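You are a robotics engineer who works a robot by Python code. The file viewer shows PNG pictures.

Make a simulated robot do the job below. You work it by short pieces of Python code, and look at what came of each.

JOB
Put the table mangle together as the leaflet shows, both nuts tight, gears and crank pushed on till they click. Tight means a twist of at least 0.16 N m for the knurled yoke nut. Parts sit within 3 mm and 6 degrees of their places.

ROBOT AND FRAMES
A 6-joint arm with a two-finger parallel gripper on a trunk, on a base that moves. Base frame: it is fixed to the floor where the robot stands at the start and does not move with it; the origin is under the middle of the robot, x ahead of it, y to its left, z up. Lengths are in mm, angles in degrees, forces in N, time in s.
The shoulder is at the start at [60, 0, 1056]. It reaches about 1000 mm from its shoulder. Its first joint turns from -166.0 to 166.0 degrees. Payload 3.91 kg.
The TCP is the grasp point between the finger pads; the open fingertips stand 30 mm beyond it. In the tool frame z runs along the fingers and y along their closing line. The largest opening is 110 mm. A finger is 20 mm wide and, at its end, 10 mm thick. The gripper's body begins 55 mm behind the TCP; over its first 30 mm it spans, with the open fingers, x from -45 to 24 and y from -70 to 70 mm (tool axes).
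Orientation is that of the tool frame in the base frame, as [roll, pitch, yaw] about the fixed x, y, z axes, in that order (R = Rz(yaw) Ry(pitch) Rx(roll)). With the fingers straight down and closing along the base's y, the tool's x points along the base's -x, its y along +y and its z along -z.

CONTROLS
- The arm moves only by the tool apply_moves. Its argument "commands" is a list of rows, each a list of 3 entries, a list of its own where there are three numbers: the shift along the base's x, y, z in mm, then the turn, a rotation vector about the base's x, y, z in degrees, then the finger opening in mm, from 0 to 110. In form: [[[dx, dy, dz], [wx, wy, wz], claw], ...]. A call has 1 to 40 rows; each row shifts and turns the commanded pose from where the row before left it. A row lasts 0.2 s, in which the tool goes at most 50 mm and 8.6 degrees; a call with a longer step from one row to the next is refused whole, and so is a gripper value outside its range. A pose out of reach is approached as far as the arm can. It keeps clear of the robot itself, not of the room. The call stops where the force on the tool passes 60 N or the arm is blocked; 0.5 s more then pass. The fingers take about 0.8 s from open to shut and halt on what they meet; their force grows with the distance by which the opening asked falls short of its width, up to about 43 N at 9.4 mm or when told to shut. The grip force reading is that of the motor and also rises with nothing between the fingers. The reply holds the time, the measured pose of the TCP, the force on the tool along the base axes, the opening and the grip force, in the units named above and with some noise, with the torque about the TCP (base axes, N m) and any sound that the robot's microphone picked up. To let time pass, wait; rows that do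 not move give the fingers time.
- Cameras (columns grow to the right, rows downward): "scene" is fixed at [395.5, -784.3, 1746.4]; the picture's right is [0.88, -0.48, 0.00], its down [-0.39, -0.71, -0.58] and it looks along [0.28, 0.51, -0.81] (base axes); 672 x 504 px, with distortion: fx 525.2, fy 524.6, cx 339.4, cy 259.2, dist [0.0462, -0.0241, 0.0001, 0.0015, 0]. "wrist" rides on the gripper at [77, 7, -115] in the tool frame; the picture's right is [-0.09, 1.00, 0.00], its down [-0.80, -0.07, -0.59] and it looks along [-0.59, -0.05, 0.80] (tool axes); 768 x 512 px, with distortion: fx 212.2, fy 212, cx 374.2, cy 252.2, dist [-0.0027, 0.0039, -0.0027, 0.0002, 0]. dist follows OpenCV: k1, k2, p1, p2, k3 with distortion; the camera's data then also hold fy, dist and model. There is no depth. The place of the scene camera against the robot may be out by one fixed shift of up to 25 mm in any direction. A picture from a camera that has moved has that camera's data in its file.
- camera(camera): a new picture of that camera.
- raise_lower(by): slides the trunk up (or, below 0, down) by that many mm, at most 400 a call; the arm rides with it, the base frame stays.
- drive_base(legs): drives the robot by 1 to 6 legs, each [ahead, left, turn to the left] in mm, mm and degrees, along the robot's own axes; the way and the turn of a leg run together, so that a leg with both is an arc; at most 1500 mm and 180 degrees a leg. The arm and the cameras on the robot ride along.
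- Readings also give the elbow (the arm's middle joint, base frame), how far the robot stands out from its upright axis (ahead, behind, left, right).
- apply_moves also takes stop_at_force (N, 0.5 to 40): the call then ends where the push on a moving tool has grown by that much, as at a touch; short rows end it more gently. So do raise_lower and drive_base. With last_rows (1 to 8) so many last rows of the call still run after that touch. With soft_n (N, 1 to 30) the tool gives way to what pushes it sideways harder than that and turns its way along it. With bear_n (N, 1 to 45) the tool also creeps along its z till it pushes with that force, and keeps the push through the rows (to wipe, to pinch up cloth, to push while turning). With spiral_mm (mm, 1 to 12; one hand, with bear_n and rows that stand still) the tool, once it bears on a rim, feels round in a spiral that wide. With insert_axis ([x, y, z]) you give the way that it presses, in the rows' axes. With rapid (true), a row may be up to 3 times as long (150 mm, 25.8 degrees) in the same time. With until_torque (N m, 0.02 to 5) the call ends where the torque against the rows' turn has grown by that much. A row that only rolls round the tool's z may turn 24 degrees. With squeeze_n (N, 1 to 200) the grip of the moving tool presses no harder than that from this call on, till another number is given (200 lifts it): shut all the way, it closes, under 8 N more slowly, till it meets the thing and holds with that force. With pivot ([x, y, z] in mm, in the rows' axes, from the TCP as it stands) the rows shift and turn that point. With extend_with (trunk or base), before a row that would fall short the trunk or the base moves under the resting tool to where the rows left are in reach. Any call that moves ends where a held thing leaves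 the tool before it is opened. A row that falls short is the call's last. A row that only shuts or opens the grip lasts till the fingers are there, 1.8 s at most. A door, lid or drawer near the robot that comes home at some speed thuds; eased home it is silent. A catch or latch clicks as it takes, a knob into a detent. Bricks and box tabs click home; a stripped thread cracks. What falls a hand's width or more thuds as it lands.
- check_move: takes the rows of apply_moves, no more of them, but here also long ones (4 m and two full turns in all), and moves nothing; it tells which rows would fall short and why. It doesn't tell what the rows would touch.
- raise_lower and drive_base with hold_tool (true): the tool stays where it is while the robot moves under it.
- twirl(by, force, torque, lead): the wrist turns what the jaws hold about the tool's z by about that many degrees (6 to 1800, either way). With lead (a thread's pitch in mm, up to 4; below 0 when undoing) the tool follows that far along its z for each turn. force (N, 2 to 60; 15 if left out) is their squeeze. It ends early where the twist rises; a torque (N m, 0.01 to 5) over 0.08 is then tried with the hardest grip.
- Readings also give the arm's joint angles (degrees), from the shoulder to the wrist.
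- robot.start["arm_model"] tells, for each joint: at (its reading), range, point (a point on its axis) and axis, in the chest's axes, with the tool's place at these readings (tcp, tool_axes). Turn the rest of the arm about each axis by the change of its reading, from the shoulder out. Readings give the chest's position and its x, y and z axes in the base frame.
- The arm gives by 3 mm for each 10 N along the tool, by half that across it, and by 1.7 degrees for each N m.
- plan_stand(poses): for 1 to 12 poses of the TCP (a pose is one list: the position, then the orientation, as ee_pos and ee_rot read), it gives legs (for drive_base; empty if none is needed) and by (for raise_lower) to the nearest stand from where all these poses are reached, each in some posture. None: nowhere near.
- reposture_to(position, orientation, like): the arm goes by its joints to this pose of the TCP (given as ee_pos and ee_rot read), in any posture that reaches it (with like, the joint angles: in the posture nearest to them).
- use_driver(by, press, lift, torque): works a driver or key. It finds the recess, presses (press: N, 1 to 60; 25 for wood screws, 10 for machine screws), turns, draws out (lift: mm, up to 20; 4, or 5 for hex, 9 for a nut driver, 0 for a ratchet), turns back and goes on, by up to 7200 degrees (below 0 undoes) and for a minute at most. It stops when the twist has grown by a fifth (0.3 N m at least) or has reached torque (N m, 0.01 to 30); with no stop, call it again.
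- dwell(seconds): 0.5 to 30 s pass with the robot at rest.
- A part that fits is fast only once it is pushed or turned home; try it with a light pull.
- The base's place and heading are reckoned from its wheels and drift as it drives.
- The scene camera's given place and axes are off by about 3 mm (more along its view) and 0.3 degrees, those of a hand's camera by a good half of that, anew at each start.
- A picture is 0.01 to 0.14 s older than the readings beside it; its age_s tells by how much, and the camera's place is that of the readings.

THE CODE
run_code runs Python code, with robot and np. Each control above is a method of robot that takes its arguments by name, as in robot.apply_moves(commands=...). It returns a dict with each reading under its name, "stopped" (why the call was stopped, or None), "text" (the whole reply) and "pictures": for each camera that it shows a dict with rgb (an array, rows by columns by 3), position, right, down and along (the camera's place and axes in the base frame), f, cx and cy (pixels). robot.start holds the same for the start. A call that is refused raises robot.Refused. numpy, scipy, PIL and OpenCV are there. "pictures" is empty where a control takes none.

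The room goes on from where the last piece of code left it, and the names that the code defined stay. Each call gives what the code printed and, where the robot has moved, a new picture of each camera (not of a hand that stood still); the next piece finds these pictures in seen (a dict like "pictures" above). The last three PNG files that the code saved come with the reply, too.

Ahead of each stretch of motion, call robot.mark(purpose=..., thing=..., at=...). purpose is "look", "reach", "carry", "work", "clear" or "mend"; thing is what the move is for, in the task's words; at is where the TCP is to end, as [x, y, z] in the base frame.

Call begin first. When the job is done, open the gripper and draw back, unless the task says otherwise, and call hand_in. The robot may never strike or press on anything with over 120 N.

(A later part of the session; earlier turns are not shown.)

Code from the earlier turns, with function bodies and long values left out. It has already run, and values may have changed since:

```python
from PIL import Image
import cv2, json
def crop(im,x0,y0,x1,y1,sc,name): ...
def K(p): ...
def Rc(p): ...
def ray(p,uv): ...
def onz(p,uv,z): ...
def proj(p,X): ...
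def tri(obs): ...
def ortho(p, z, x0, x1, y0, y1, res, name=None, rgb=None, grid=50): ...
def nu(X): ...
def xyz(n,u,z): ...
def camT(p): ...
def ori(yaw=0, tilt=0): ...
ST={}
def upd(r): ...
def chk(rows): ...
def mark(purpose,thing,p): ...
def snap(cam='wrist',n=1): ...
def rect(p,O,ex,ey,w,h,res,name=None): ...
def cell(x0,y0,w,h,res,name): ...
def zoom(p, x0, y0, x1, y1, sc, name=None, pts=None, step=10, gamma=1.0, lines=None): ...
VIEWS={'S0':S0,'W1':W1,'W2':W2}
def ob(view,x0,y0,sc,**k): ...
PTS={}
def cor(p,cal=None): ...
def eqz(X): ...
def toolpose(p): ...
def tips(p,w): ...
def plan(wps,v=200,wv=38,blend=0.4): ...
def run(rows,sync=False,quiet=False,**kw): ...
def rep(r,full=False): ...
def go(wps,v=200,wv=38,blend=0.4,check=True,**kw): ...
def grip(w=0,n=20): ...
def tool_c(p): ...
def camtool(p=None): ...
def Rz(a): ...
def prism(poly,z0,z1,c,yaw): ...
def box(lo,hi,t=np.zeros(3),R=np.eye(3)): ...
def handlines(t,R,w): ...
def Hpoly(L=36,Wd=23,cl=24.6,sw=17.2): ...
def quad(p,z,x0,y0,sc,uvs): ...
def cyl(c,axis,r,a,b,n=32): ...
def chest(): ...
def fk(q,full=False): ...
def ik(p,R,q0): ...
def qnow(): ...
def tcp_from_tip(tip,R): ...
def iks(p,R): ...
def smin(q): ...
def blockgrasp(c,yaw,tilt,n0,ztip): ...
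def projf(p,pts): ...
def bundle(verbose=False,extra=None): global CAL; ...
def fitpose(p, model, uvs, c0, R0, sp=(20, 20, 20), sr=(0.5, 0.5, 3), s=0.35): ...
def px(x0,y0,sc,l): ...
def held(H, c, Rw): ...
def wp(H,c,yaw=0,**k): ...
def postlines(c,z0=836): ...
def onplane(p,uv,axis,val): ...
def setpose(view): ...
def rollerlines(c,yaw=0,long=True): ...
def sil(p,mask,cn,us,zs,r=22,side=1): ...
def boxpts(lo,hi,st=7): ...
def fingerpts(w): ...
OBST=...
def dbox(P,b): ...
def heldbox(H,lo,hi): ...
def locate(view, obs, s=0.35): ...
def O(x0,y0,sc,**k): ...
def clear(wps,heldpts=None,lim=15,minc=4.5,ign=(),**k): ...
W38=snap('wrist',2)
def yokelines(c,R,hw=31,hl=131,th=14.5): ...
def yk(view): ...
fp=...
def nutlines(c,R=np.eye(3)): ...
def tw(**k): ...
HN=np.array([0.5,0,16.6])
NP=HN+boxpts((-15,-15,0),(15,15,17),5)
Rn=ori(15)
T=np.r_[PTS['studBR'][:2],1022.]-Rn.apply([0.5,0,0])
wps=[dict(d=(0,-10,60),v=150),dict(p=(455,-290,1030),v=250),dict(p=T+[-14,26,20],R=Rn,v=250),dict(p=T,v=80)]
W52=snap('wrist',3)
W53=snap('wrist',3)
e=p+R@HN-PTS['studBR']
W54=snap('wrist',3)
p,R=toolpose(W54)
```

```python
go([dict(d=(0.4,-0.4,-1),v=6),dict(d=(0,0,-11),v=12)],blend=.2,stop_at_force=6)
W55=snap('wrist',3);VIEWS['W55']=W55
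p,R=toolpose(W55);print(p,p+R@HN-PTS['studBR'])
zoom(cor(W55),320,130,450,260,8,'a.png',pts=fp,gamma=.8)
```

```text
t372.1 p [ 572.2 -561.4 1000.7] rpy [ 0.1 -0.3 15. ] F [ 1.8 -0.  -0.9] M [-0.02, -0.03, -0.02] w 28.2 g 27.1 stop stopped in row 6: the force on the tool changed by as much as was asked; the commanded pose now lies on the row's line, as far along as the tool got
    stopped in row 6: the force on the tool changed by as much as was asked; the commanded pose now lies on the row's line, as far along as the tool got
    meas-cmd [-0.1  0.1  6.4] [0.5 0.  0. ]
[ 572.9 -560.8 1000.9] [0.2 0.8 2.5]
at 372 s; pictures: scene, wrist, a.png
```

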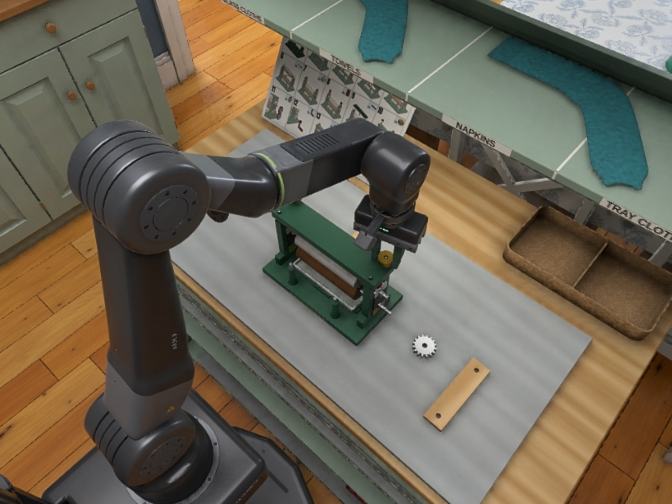

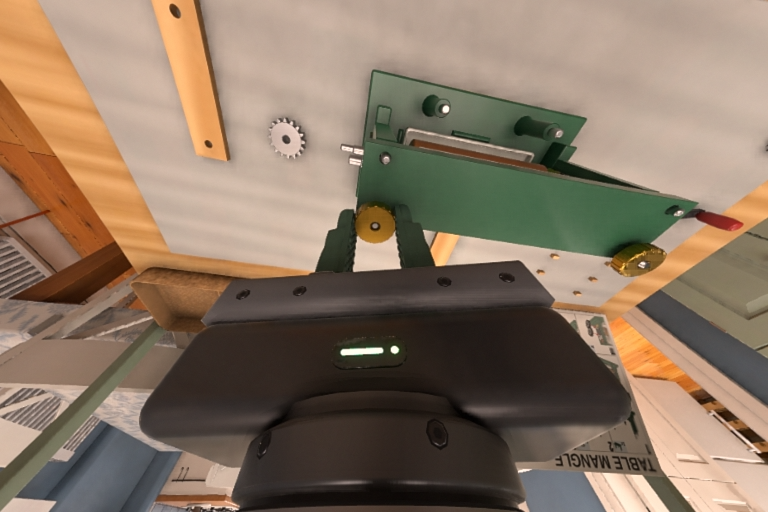

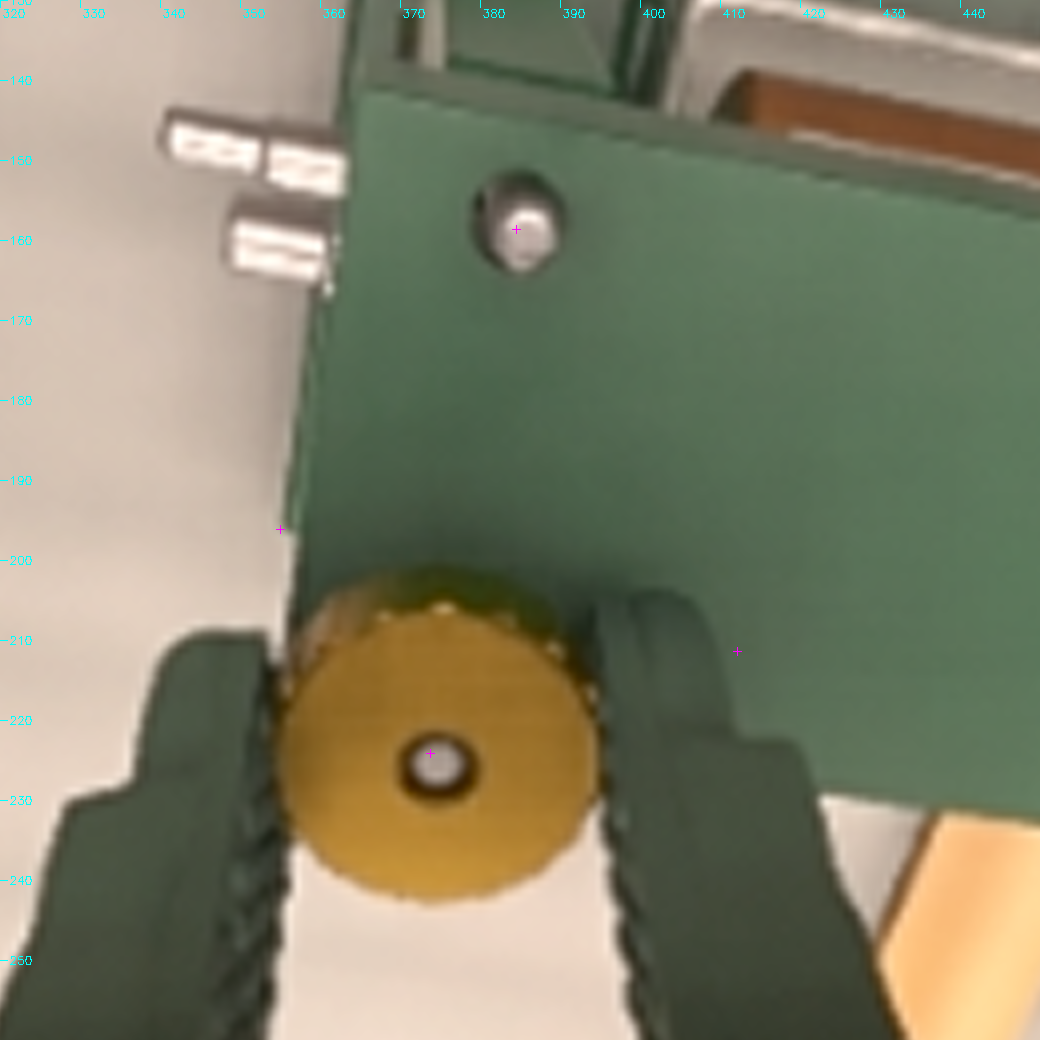

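```python
mark('work','knurled yoke nut',ST['p']-[0,0,4])
def tw(**k):
    r=robot.twirl(**k);upd(r);ST['cp']=ST['p'].copy();ST['cR']=ST['R'];ST['cw']=ST['w'];rep(r);print(r['joint angles']);return r
r=tw(by=1800,force=15,torque=0.24,lead=1.0)
if not r['stopped']:
    r=tw(by=1800,force=15,torque=0.24,lead=1.0)
W56=snap('wrist',3);VIEWS['W56']=W56
zoom(cor(W56),270,120,470,280,6,'a.png',pts=fp,gamma=.8)
```

```text
t432.9 p [ 570.6 -561.3  996.8] rpy [  -0.2    0.2 -155.4] F [-0.6  0.2 -0.4] M [-0.02, 0.02, -0.01] w 44.8 g 0.1 stop None
    mean force: [0.47, 0.38, -0.24]
    fingers rolled: 1070.0
    strokes: 7
[3.1, 26.4, 0.0, 82.0, 0.3, 71.5, 152.2]
t480.9 p [ 571.1 -561.5  995.6] rpy [  0.2  -0.7 -35.5] F [ 0.  -0.5  0.3] M [0.02, -0.01, 0.0] w 44.5 g 0.0 stop the twist at the wrist rose to the torque asked for
    mean force: [0.06, -0.19, -0.26]
    fingers rolled: 418.0
    strokes: 5
    stopped: the twist at the wrist rose to the torque asked for
[2.8, 26.2, 0.0, 82.4, -0.2, 70.6, 32.8]
at 481 s; pictures: scene, wrist, a.png
```

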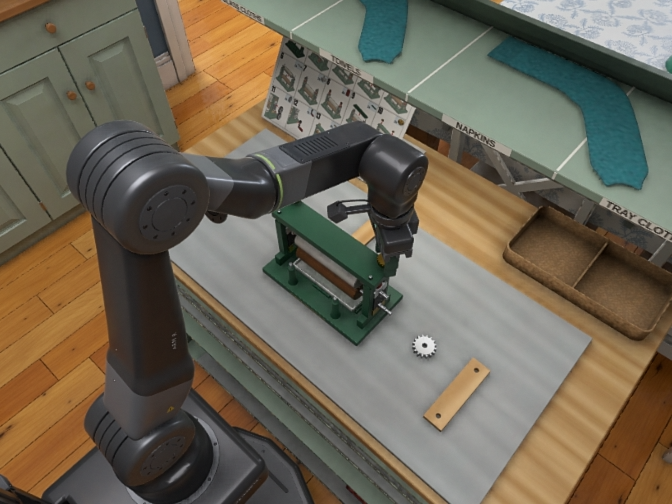

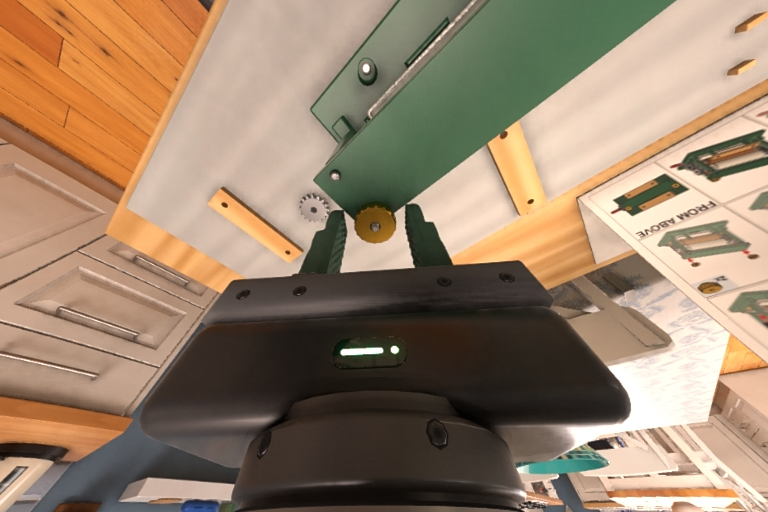

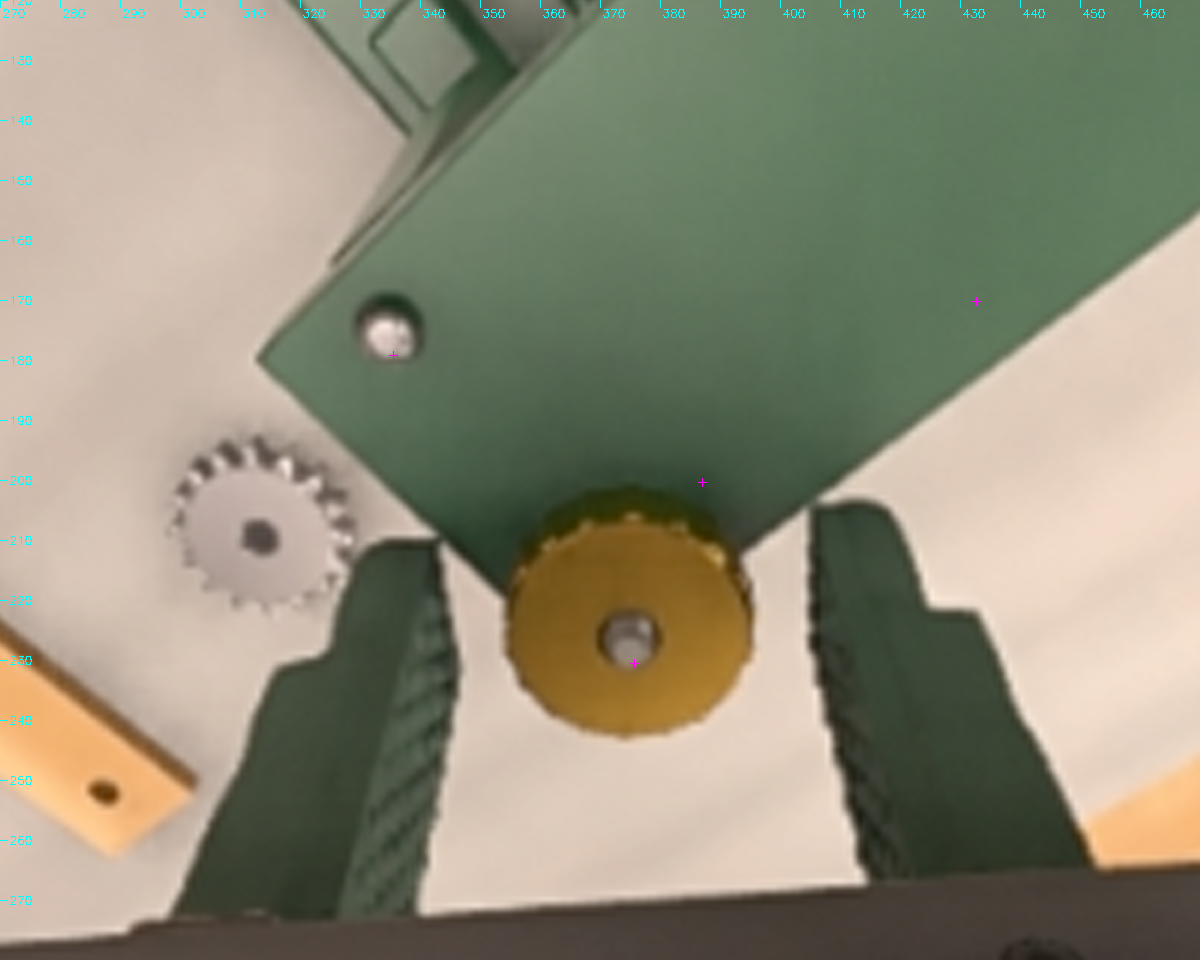

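```python
OBST['nutR']=np.array([[557,-577,960],[587,-546,982]]);OBST['yoke']=np.array([[523,-577,945],[581,-317,962.5]])
def topview(view,c,half,sc,name=None,gamma=.8,axes=((0,-1,0),(-1,0,0))):
    # rectified picture of the plane through c; picture right = axes[0], down = axes[1]
    n=int(2*half*sc);g=(np.arange(n)-n/2)/sc;A,B=np.meshgrid(g,g)
    P=np.array(c)+A[...,None]*np.array(axes[0])+B[...,None]*np.array(axes[1])
    uv=projf(cor(view),P.reshape(-1,3)).reshape(n,n,2).astype(np.float32)
    src=(255*(view['rgb']/255.)**gamma).astype(np.uint8)
    im=cv2.remap(src,uv[...,0],uv[...,1],cv2.INTER_CUBIC)
    for t in range(-int(half//5)*5,int(half)+1,5):
        k=int(n/2+t*sc);L=12 if t%10==0 else 6
        cv2.line(im,(k,0),(k,L),(0,255,255),1);cv2.line(im,(0,k),(L,k),(0,255,255),1)
        if t%10==0: cv2.putText(im,str(t),(k+2,22),0,.38,(0,255,255),1);cv2.putText(im,str(t),(14,k+4),0,.38,(0,255,255),1)
    cv2.drawMarker(im,(n//2,n//2),(255,0,255),cv2.MARKER_CROSS,11,1)
    if name: Image.fromarray(im).save(name)
    return im
g2=PTS['gear2']
a=np.hstack([topview(VIEWS[v],g2,32,9.5) for v in('W39','W40')]);b=np.hstack([topview(VIEWS[v],g2,32,9.5) for v in('W52','W53')])
Image.fromarray(np.vstack([a,b])).save('a.png')
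g1=PTS['gear1']
a=np.hstack([topview(VIEWS[v],g1,32,9.5) for v in('W44','W45')]);b=np.hstack([topview(VIEWS[v],g1,32,9.5) for v in('W49','W17')])
Image.fromarray(np.vstack([a,b])).save('b.png')
ck=PTS['crank']+[-6,20,0]
a=np.hstack([topview(VIEWS[v],ck,45,6.7) for v in('W46','W47')]);b=np.hstack([topview(v,ck,45,6.7) for v in(W38,VIEWS['W17'])])
Image.fromarray(np.vstack([a,b])).save('c.png')
```

```text
at 481 s; pictures: a.png, b.png, c.png
```

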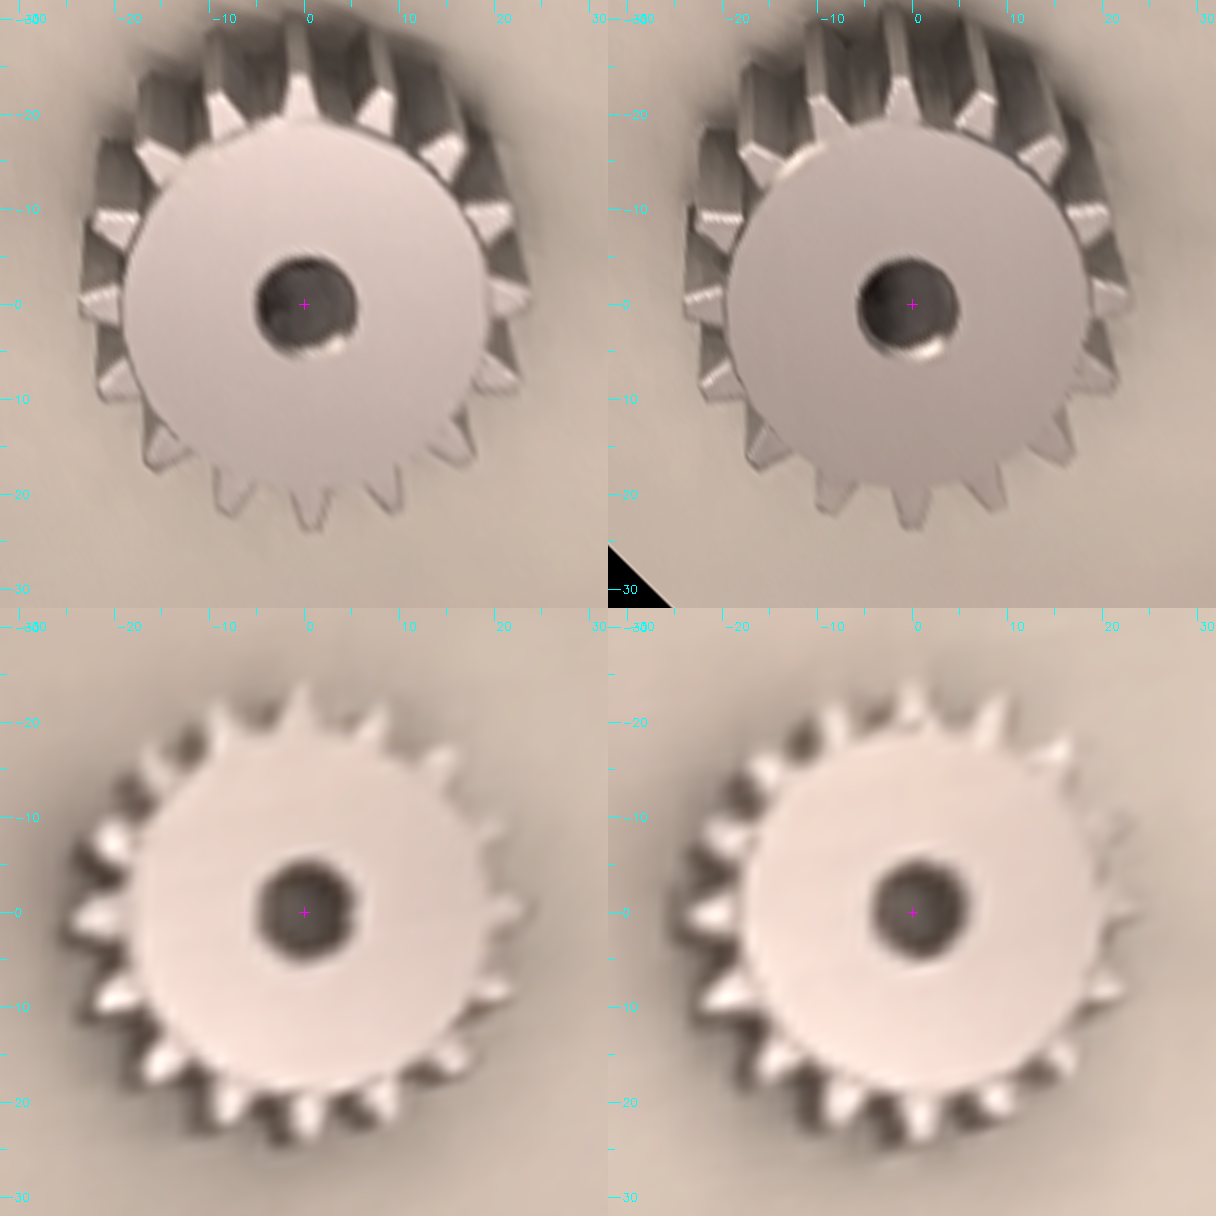

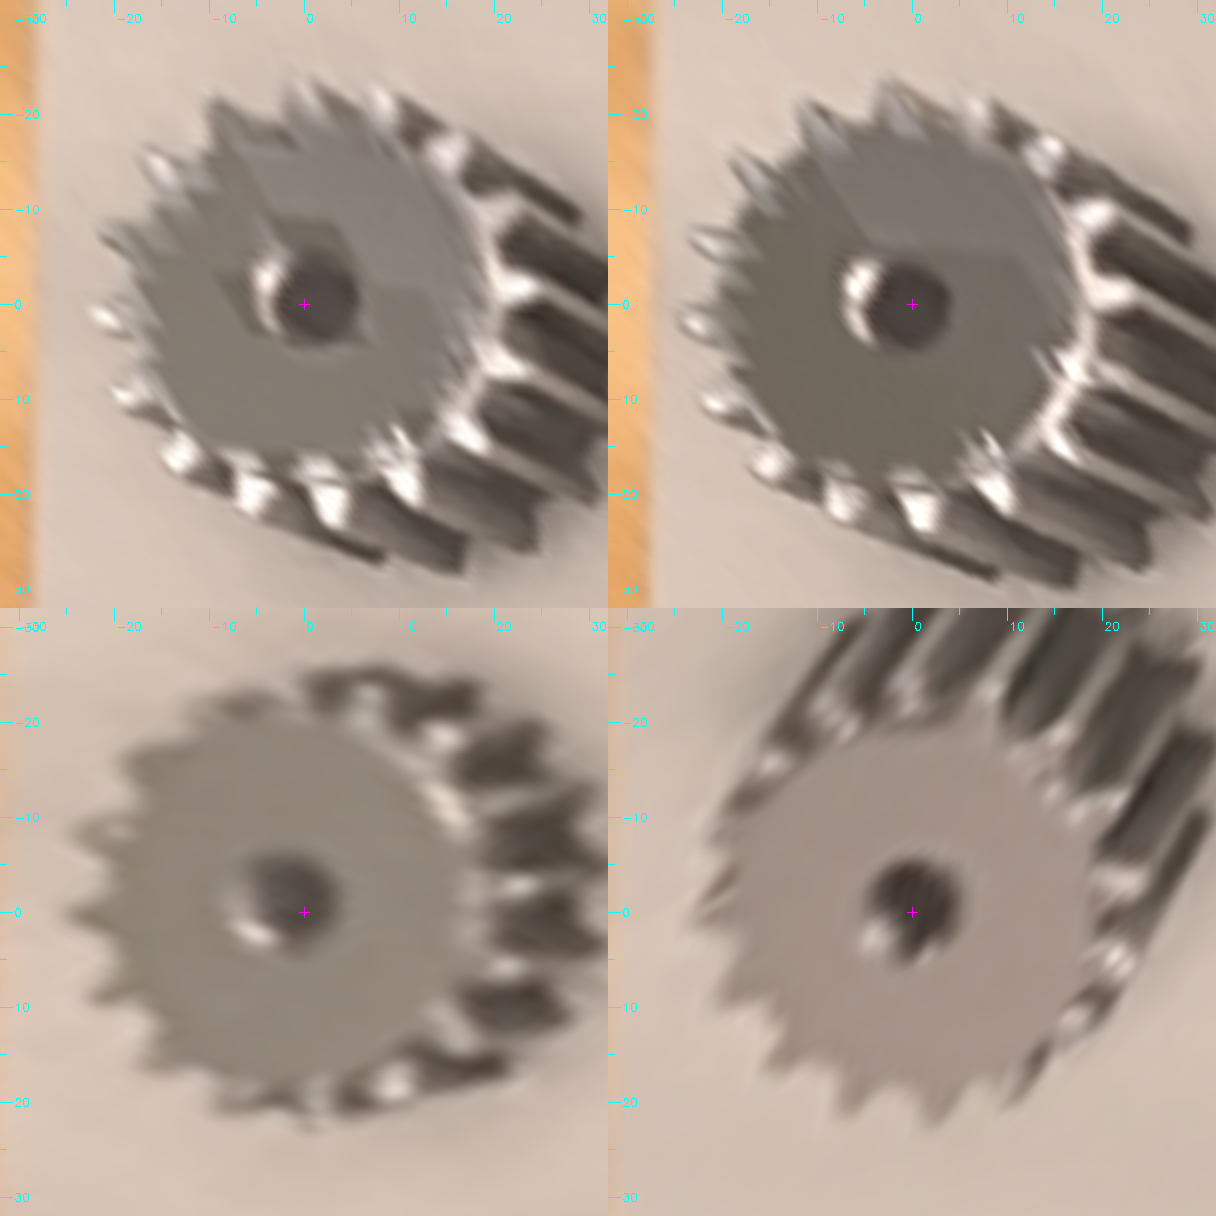

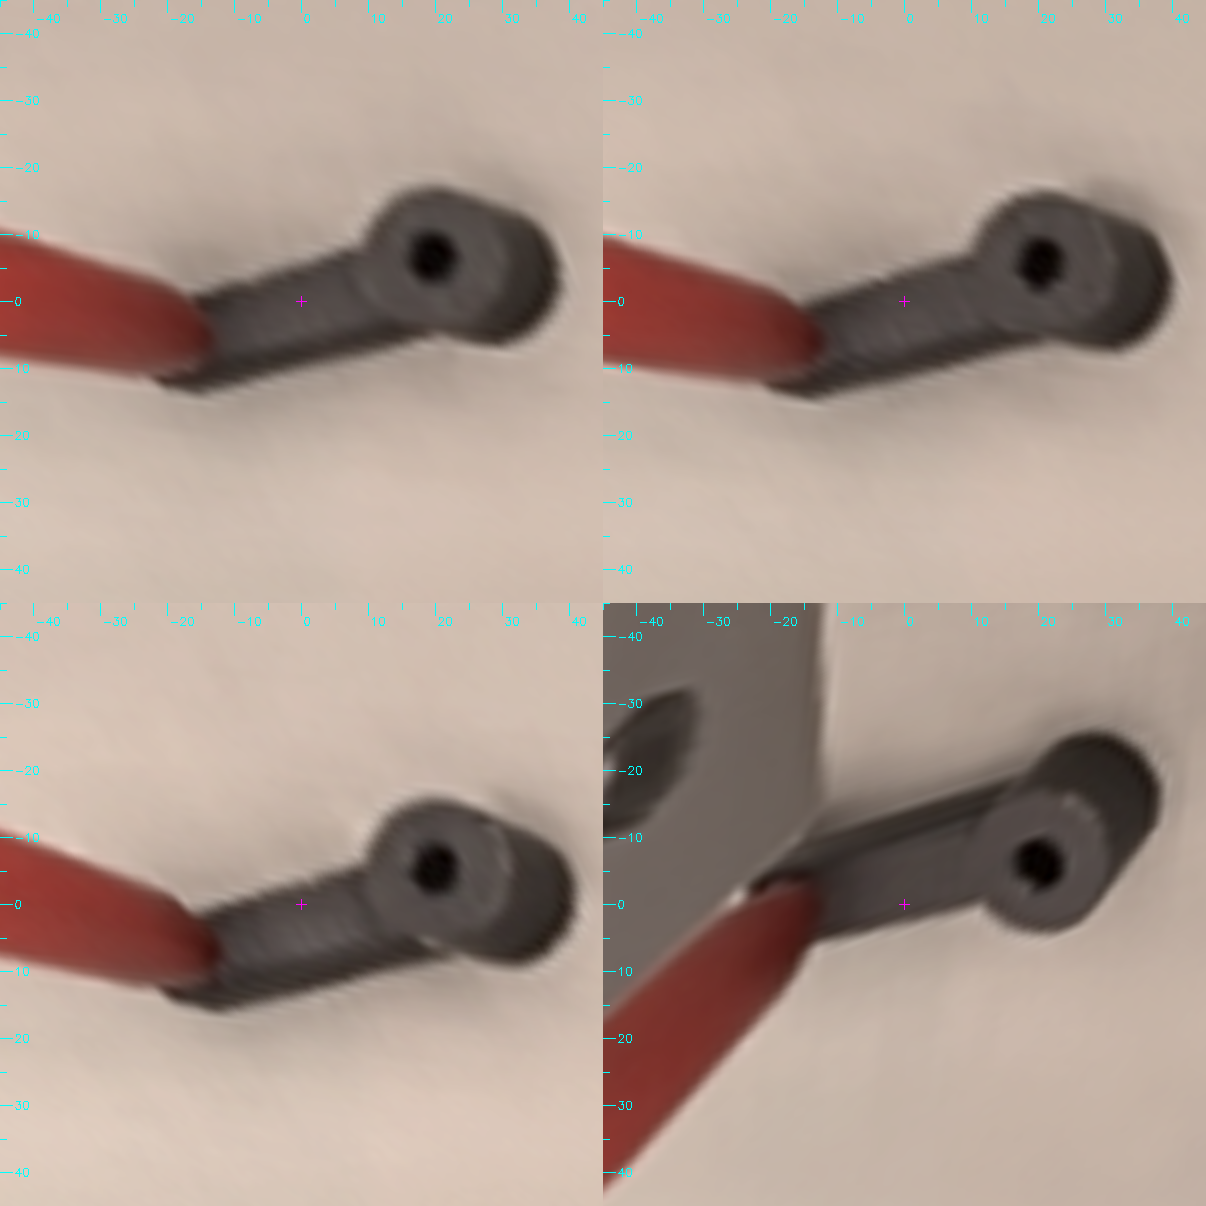

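```python
def slantgrasp(c,yaw,th,apex_z,s_apex):
    # c: part centre (n,u); lower finger corner at height apex_z, s_apex along b (toward the camera side) from c
    R=ori(yaw,-th);M=R.as_matrix();b=Rz(yaw)@[-1,0,0]
    apex=np.array([c[0],c[1],apex_z])+b*s_apex
    return apex-M@[-10,0,30],R
q0=qnow();print(q0)
for th in (30,35,40,45):
    Ri=ori(90,90-th);pi_=np.array([551,-585,855.5])-Ri.apply([0,0,30])
    q=ik(pi_,Ri,np.array([20,40,0,90,-60,90,-60.]));_,_,pts,axs=fk(q,True)
    print(th,'ins',q.round(),round(smin(q),2),'wrist',pts[4].round(),'foreend',(pts[4]+65*axs[4]).round())
    for yaw in (57.5,35,12.5,-10,-32.5,-55,-77.5):
        p,R=slantgrasp(g2,yaw,th,794.5,-1);q=ik(p,R,q0);_,_,pts,axs=fk(q,True)
        print('    ',yaw,q.round(),round(smin(q),2),'wrist',pts[4].round(),'foreend',(pts[4]+65*axs[4]).round(),'rot',round(np.degrees((Ri*R.inv()).magnitude())))
```

```text
[ 2.8 26.2  0.  82.4 -0.2 70.6 32.8]
30 ins [  31.   52.    0.   73.   48.   94. -135.] 0.58 wrist [ 551. -789.  973.] foreend [ 597. -765. 1013.]
     57.5 [  6.  49.   0.  87. -31.  62. -45.] 0.45 wrist [ 624. -588. 1003.] foreend [ 606. -530.  980.] rot 94
     35 [  9.  52.   0.  78. -21.  74. -33.] 0.48 wrist [ 655. -618. 1003.] foreend [ 649. -556.  985.] rot 102
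     12.5 [ 12.  55.   0.  70. -12.  82. -20.] 0.49 wrist [ 672. -657. 1003.] foreend [ 677. -593.  992.] rot 113
     -10 [16. 56.  0. 66. -3. 88. -5.] 0.49 wrist [ 673. -700. 1003.] foreend [ 689. -637. 1000.] rot 126
     -32.5 [20. 56.  0. 64.  6. 89. 11.] 0.49 wrist [ 657. -740. 1003.] foreend [ 682. -680. 1009.] rot 140
     -55 [24. 55.  0. 65. 15. 86. 27.] 0.51 wrist [ 628. -771. 1003.] foreend [ 661. -717. 1018.] rot 155
     -77.5 [27. 52.  0. 69. 23. 79. 42.] 0.52 wrist [ 588. -788. 1003.] foreend [ 627. -741. 1025.] rot 171
35 ins [  29.   50.    0.   74.   46.   91. -134.] 0.58 wrist [ 551. -777.  990.] foreend [ 596. -750. 1029.]
     57.5 [  5.  51.   0.  86. -34.  65. -42.] 0.45 wrist [ 633. -573.  993.] foreend [ 611. -517.  968.] rot 94
     35 [  7.  55.   0.  76. -23.  78. -32.] 0.49 wrist [ 669. -608.  993.] foreend [ 660. -546.  973.] rot 102
     12.5 [ 11.  57.   0.  67. -13.  88. -19.] 0.49 wrist [ 689. -653.  993.] foreend [ 693. -590.  980.] rot 113
     -10 [15. 59.  0. 62. -3. 94. -5.] 0.48 wrist [ 690. -703.  993.] foreend [ 706. -640.  990.] rot 126
     -32.5 [20. 59.  0. 60.  7. 95. 11.] 0.49 wrist [ 672. -750.  993.] foreend [ 698. -690. 1000.] rot 140
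     -55 [24. 57.  0. 61. 17. 92. 26.] 0.5 wrist [ 638. -786.  993.] foreend [ 672. -733. 1009.] rot 155
     -77.5 [28. 54.  0. 66. 26. 84. 41.] 0.52 wrist [ 592. -806.  993.] foreend [ 633. -761. 1017.] rot 171
40 ins [  28.   47.    0.   76.   43.   87. -132.] 0.58 wrist [ 551. -765. 1007.] foreend [ 594. -734. 1044.]
     57.5 [  4.  53.   0.  85. -37.  69. -39.] 0.46 wrist [ 642. -559.  981.] foreend [ 616. -506.  955.] rot 94
     35 [  6.  57.   0.  74. -25.  82. -30.] 0.49 wrist [ 683. -598.  981.] foreend [ 671. -538.  960.] rot 102
     12.5 [ 11.  60.   0.  64. -15.  93. -19.] 0.48 wrist [ 706. -650.  981.] foreend [ 708. -586.  967.] rot 113
     -10 [ 15.  62.   0.  58.  -4. 100.  -5.] 0.48 wrist [ 707. -706.  981.] foreend [ 722. -643.  978.] rot 126
     -32.5 [ 20.  62.   0.  56.   8. 102.  11.] 0.48 wrist [ 686. -759.  981.] foreend [ 713. -700.  989.] rot 140
     -55 [25. 60.  0. 58. 19. 98. 26.] 0.49 wrist [ 647. -799.  981.] foreend [ 683. -748.  999.] rot 155
     -77.5 [30. 57.  0. 64. 28. 89. 40.] 0.52 wrist [ 596. -822.  981.] foreend [ 638. -780. 1008.] rot 171
45 ins [  26.   45.    0.   77.   40.   83. -130.] 0.57 wrist [ 551. -751. 1022.] foreend [ 593. -716. 1057.]
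     57.5 [  2.  54.   0.  84. -40.  73. -37.] 0.47 wrist [ 651. -546.  968.] foreend [ 621. -495.  940.] rot 94
     35 [  6.  59.   0.  72. -27.  87. -29.] 0.49 wrist [ 696. -589.  968.] foreend [ 682. -530.  945.] rot 102
     12.5 [ 10.  63.   0.  61. -16.  98. -19.] 0.48 wrist [ 721. -646.  968.] foreend [ 722. -583.  953.] rot 113
     -10 [ 15.  65.   0.  54.  -4. 106.  -5.] 0.47 wrist [ 722. -709.  968.] foreend [ 737. -646.  964.] rot 126
     -32.5 [ 21.  65.   0.  52.   9. 108.  11.] 0.47 wrist [ 700. -767.  968.] foreend [ 726. -708.  977.] rot 140
     -55 [ 26.  63.   0.  54.  21. 103.  26.] 0.48 wrist [ 656. -812.  968.] foreend [ 692. -762.  988.] rot 155
     -77.5 [31. 59.  0. 61. 31. 94. 39.] 0.51 wrist [ 599. -837.  968.] foreend [ 642. -798.  997.] rot 171
at 481 s; pictures: none, as the robot has not moved
```

```python
OBST['crank']=np.array([[554,-80,792],[590,-16,806]]);OBST['handle']=np.array([[555,-38,792],[576,-16,860]])
TH=30
for yaw in(12.5,-10):
    Gp,Gr=slantgrasp(g2,yaw,TH,793,-2.3)
    wps=[dict(d=(0,0,36),v=130),dict(p=(578,-650,1025),R=ori(-22,-8),w=60,v=200),dict(p=Gp+[0,0,75],R=Gr,w=66,v=200),dict(p=Gp+[0,0,24],v=100)]
    try: clear(wps+[dict(p=Gp)],lim=45,ign=('fing-nutR','fing-yoke','fing-table','fing-pinR'))
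    except Exception as ex: print(ex)
```

```text
15 rows; {'body-postBR': (42.8, 10), 'body-studR': (43.7, 8), 'body-axles': (15.0, 13), 'body-yoke': (33.7, 9), 'body-nutR': (30.2, 8), 'fing-table': (-0.0, 14), 'fing-postFR': (28.4, 0), 'fing-postBR': (27.9, 0), 'fing-pinR': (19.8, 0), 'fing-studR': (14.5, 2), 'fing-axles': (21.4, 9), 'fing-yoke': (4.9, 0), 'fing-nutR': (0.9, 1), 'wrist-shelf': (42.8, 8), 'fore-shelf': (38.8, 8), 'fore-studR': (32.3, 14), 'fore-yoke': (38.5, 14), 'fore-nutR': (21.8, 14)}
q min [  3.  25.   0.  68. -12.  72. -21.] max [13. 55.  0. 82.  1. 91. 33.] smin 0.49
13 rows; {'body-axles': (37.4, 11), 'body-yoke': (42.8, 8), 'body-nutR': (37.4, 7), 'fing-table': (0.0, 12), 'fing-postFR': (28.4, 0), 'fing-postBR': (27.9, 0), 'fing-pinR': (19.8, 0), 'fing-studR': (14.5, 2), 'fing-axles': (23.8, 7), 'fing-yoke': (4.9, 0), 'fing-nutR': (1.0, 1), 'wrist-shelf': (38.9, 7), 'fore-shelf': (34.9, 7), 'fore-nutR': (43.0, 12)}
q min [ 3. 25.  0. 64. -3. 72. -5.] max [16. 57.  0. 82.  1. 95. 33.] smin 0.49
at 481 s; pictures: none, as the robot has not moved
```

```python
mark('clear','knurled yoke nut',ST['p']+[0,0,36])
wps=[dict(d=(0,0,40),v=130),dict(p=(575,-655,1025),R=ori(-22,-8),w=60,v=200),dict(p=Gp+[0,0,75],R=Gr,w=66,v=200),dict(p=Gp+[0,0,24],v=100)]
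mark('reach','gear',Gp)
go(wps)
W57=snap('wrist',3);VIEWS['W57']=W57
def gearlines(c,R,ph=0.):
    L=cyl(c,R[:,2],5,0,0)[:1]+cyl(c,R[:,2],19.3,0,0)[:1]
    for k in range(16):
        a=np.radians(ph+22.5*k);d=R@[np.cos(a),np.sin(a),0]
        L.append(np.array([c+19.3*d,c+23.7*d-R[:,2]*.7,c+23.7*d-R[:,2]*11.3]))
    return L
zoom(cor(W57),290,120,470,280,6.5,'a.png',lines=gearlines(g2,np.eye(3),1.3),gamma=.8)
AXL=np.array([551.,-604,855.5]);AXU=np.array([551.,-590,899.8])
def axlelines(): return cyl(AXL,(0,1,0),3.2,0,14)+cyl(AXL,(0,1,0),4.7,14,26)+cyl(AXU,(0,1,0),4.7,0,12)
zoom(cor(W57),440,60,768,330,3.7,'b.png',lines=axlelines(),pts=fp,gamma=.7,step=20)
```

```text
t483.6 p [ 570.8 -683.2  848.7] rpy [  0.  30. -10.] F [0.4 0.6 0.5] M [0.02, -0.02, 0.01] w 65.2 g 0.2 stop None
    meas-cmd [-2.3 -0.7  0.7] [ 0. -0. -0.]
at 484 s; pictures: scene, wrist, a.png, b.png
```

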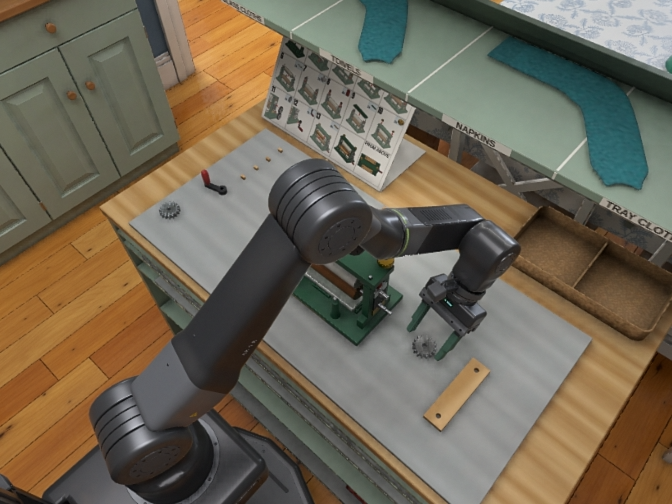

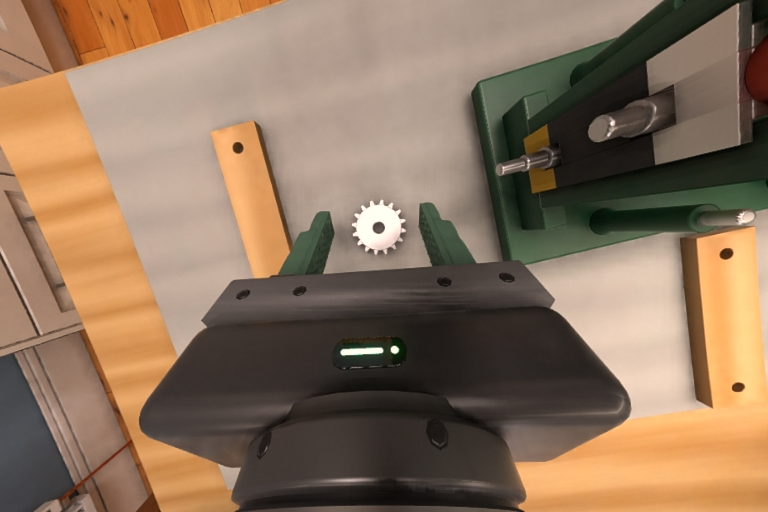

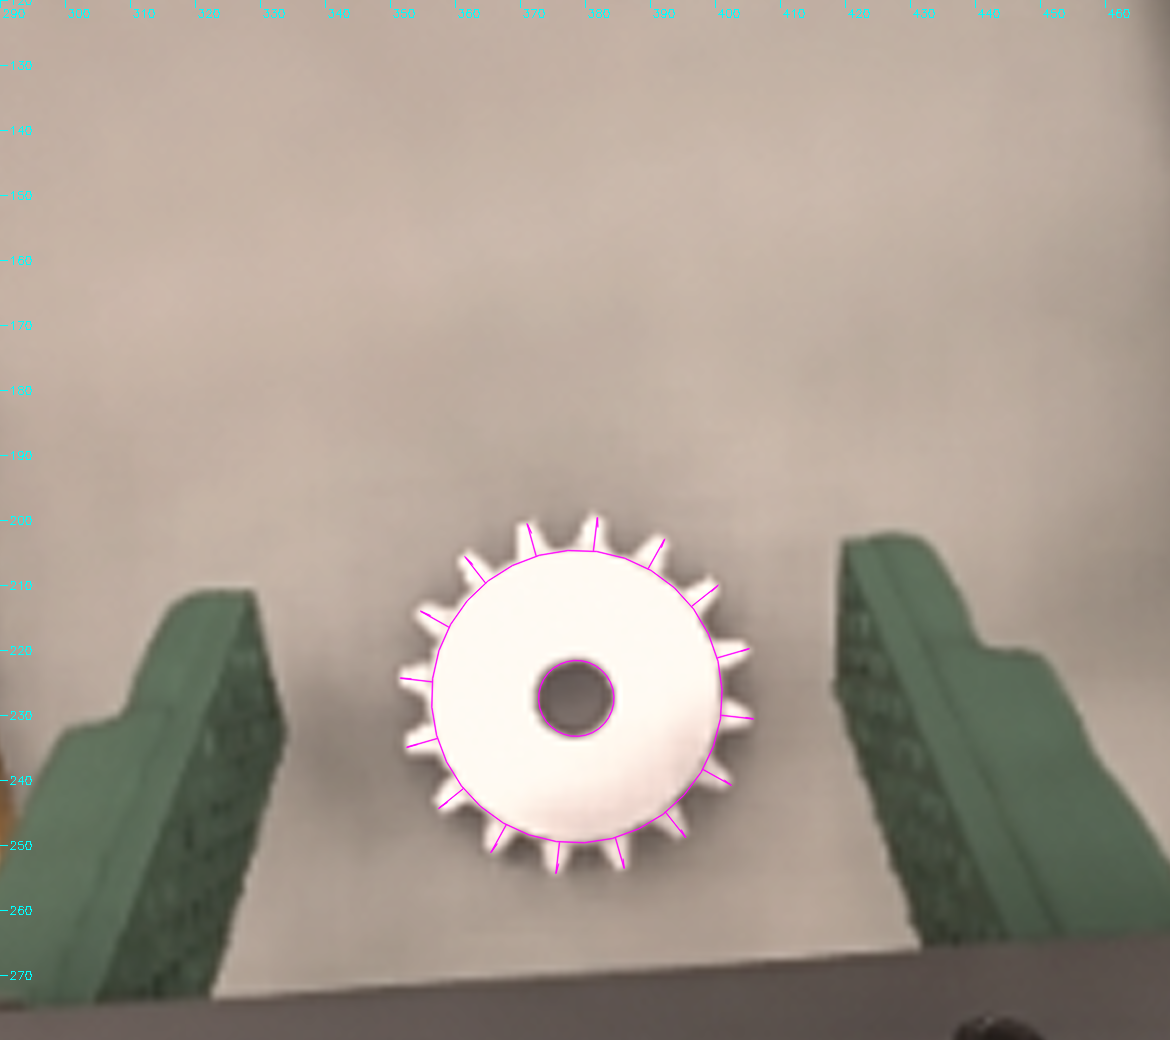

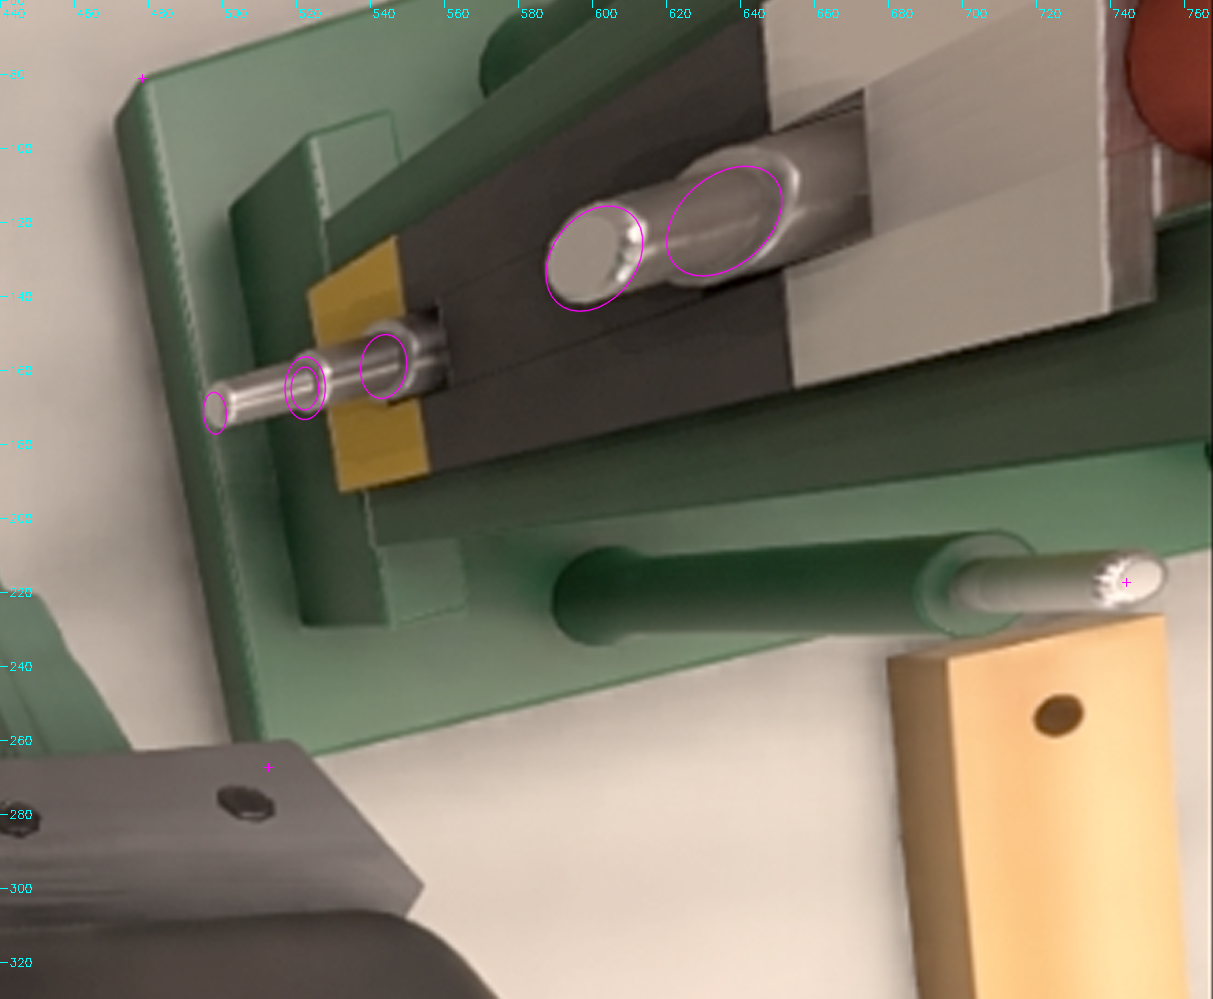

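```python
ob('W57',440,60,3.7,axL=(215,410),axU=(585,259),pegBR=(1137,577),b1F=(1058,716),baseFR=(146,80))
ob('W57',290,120,6.5,gear2=(575,698))
p,R=toolpose(W57);d=Gp-p;print(d)
go([dict(d=d*[.75,.75,0]+[0,0,-16],w=60,v=50),dict(d=(0,0,d[2]+16),v=15)],blend=.2,stop_at_force=4)
p,R=ST['p'],ST['R'];print('apex',p+R.apply([-10,0,30]),'want',Gp+Gr.apply([-10,0,30]))
```

```text
[  1.4   1.9 -24.9]
t485.3 p [ 572.9 -681.4  825.4] rpy [ 0.2 29.9 -9.9] F [-0.7  0.1  0.1] M [-0.02, -0.02, -0.02] w 59.9 g 0.1 stop None
    meas-cmd [-0.4 -0.1  2.1] [ 0.2 -0.1  0. ]
apex [ 566.7 -680.2  794.4] want [ 566.9 -681.4  793. ]
at 485 s; pictures: scene, wrist
```

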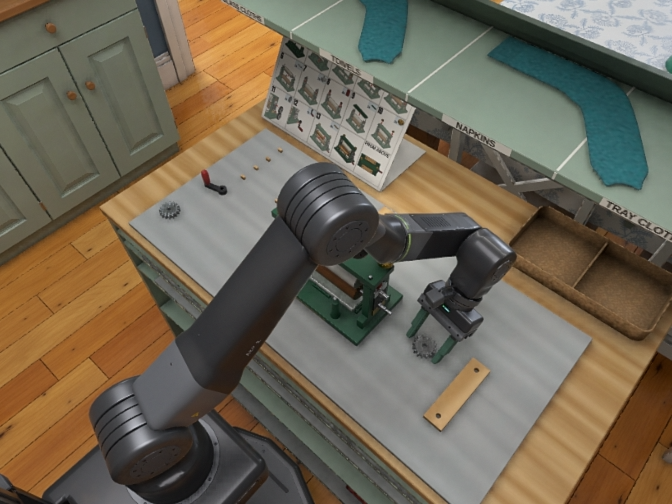

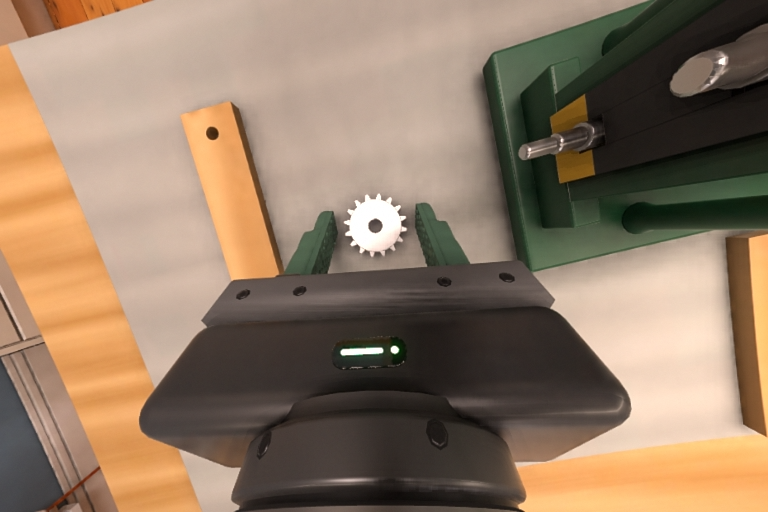

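```python
W58=snap('wrist',3);VIEWS['W58']=W58
zoom(cor(W58),440,30,768,300,3.7,'b.png',lines=axlelines(),pts=fp,gamma=.7,step=20)
zoom(cor(W58),170,90,430,280,4.5,'a.png',lines=gearlines(g2,np.eye(3),1.3),pts=[PTS['b2F']],gamma=.8)
p,R=toolpose(W58);print('apex',p+R@[-10,0,30])
```

```text
apex [ 567.2 -681.8  793.9]
at 485 s; pictures: b.png, a.png
```

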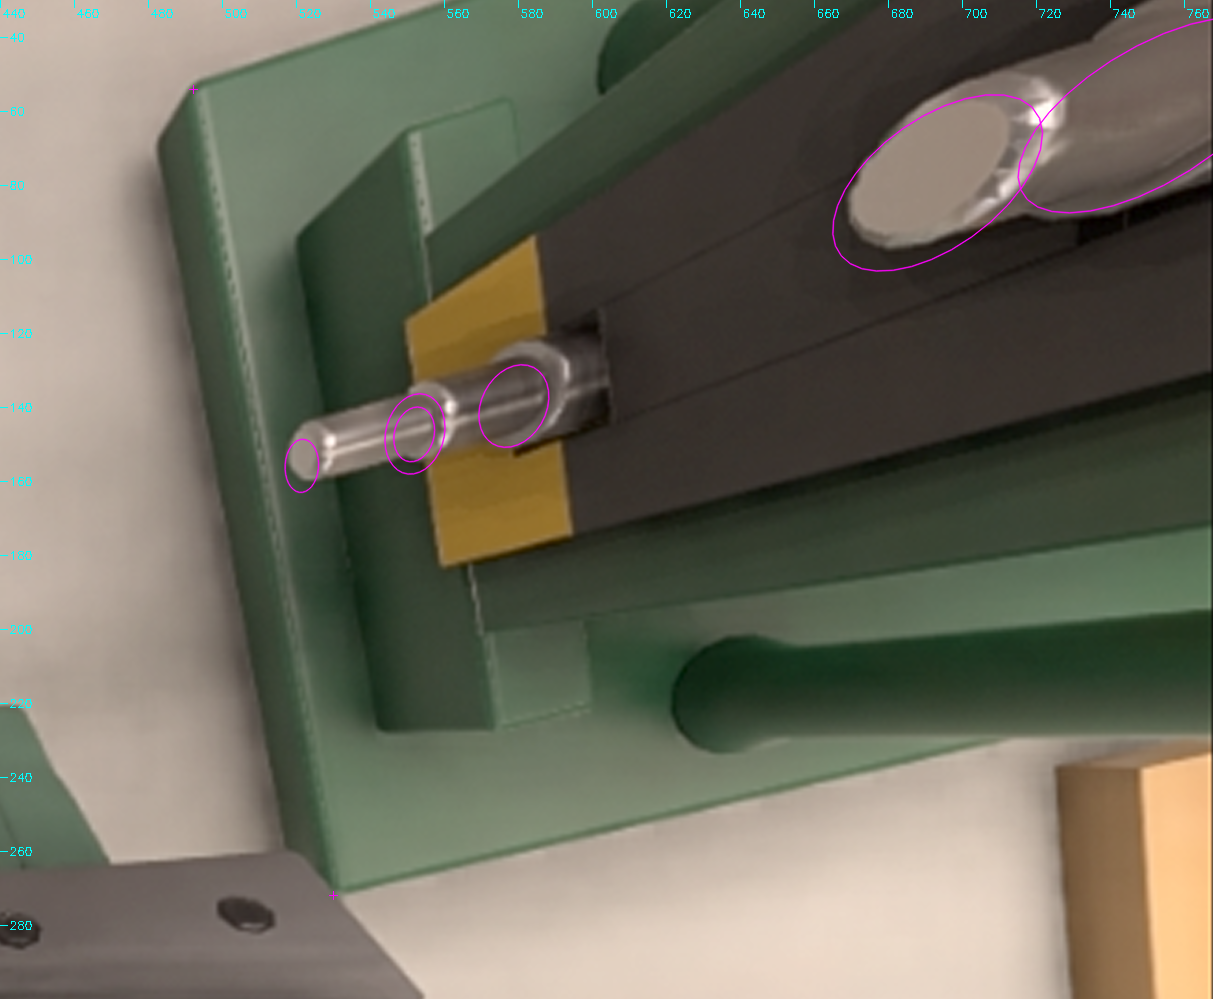

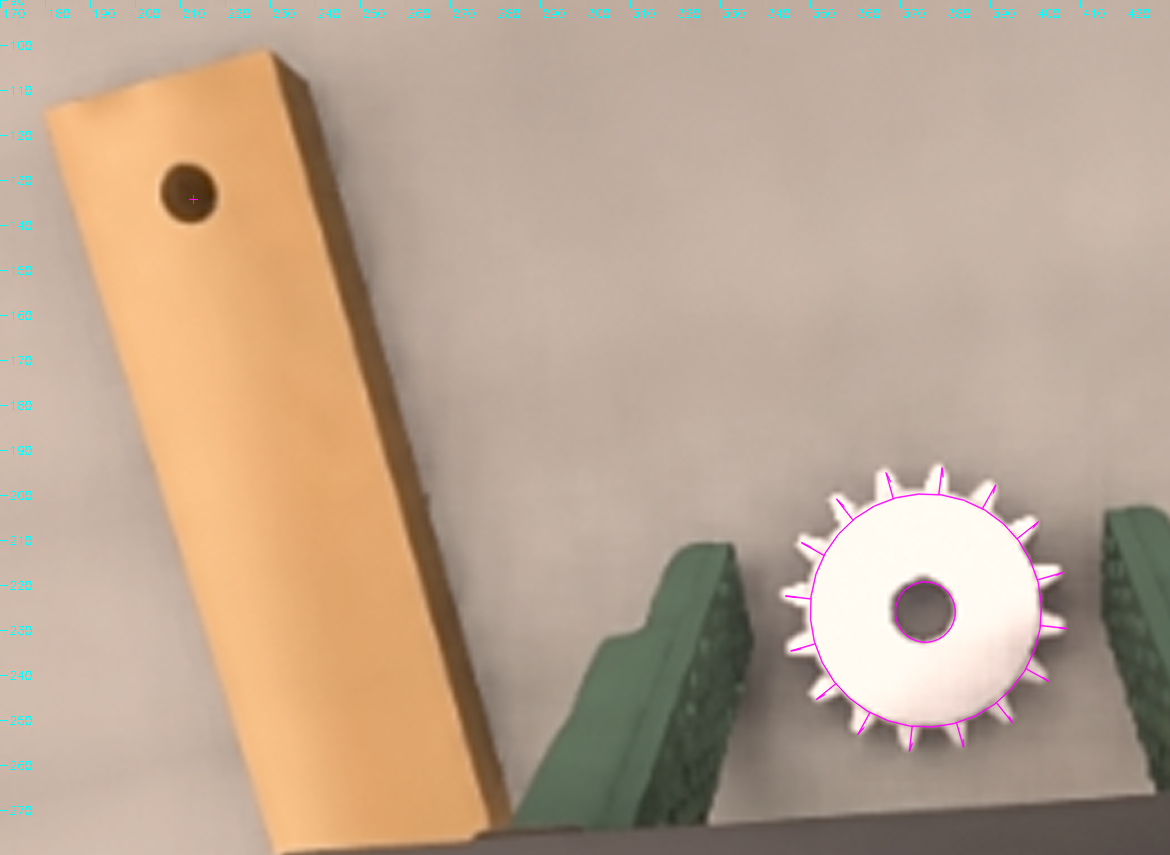

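```python
ob('W58',440,30,3.7,axL=(304,455),axU=(929,173),baseFR=(198,84),baseBR=(341,889))
ob('W58',170,90,4.5,b2F=(188,193),gear2=(924,609))
ob('W52',330,50,5,pinFR=(282,486),pegFR=(559,269),pegFL=(1090,384),baseFR=(222,90),b1F=(593,857),axL=(72,451),axU=(111,507))
ob('W52',560,170,5.5,pinFL=(515,153),crank=(549,223))
ob('W53',330,50,5,pinFR=(260,512),pegFR=(542,288),pegFL=(1075,404),baseFR=(208,107),axL=(55,469),axU=(93,526))
import time as _t
PTS['axL']=AXL.copy();PTS['axU']=AXU.copy()
t0=_t.time();bundle();print(_t.time()-t0)
for k in('axL','axU','gear2','baseFR','baseBR','pinFR','studBR','pegBR','b2F'):print(k,np.round(PTS[k],2))
p,R=tool_c(W58);print('apex',p+R@[-10,0,30])
```

```text
CAL [1.06, 11.16, -0.17, -0.35, 0.07, 0.16, -0.55, 2.52, -1.39, -0.13, 0.0, 0.16] last dv [0.25, -0.17, -0.32, 0.12, -0.04, 0.09]
bCol [ 745.9 -232.4  816.1] {'W4': 0.5, 'W15': 0.5, 'W12': 1.3, 'W3': 0.2, 'W17': 0.2}
16.286583423614502
axL [ 550.8 -603.4  855.8]
axU [ 551.2 -590.3  900.4]
gear2 [ 564.6 -680.9  804.4]
baseFR [ 477.6 -579.6  809.8]
baseBR [ 625.  -580.5  810. ]
pinFR [ 530.3 -561.4  968.5]
studBR [ 572.1 -561.3  982.9]
pegBR [ 605.6 -506.4  875.1]
b2F [ 468.5 -781.4  802.5]
apex [ 567.  -682.   793.6]
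at 485 s; pictures: none, as the robot has not moved
```

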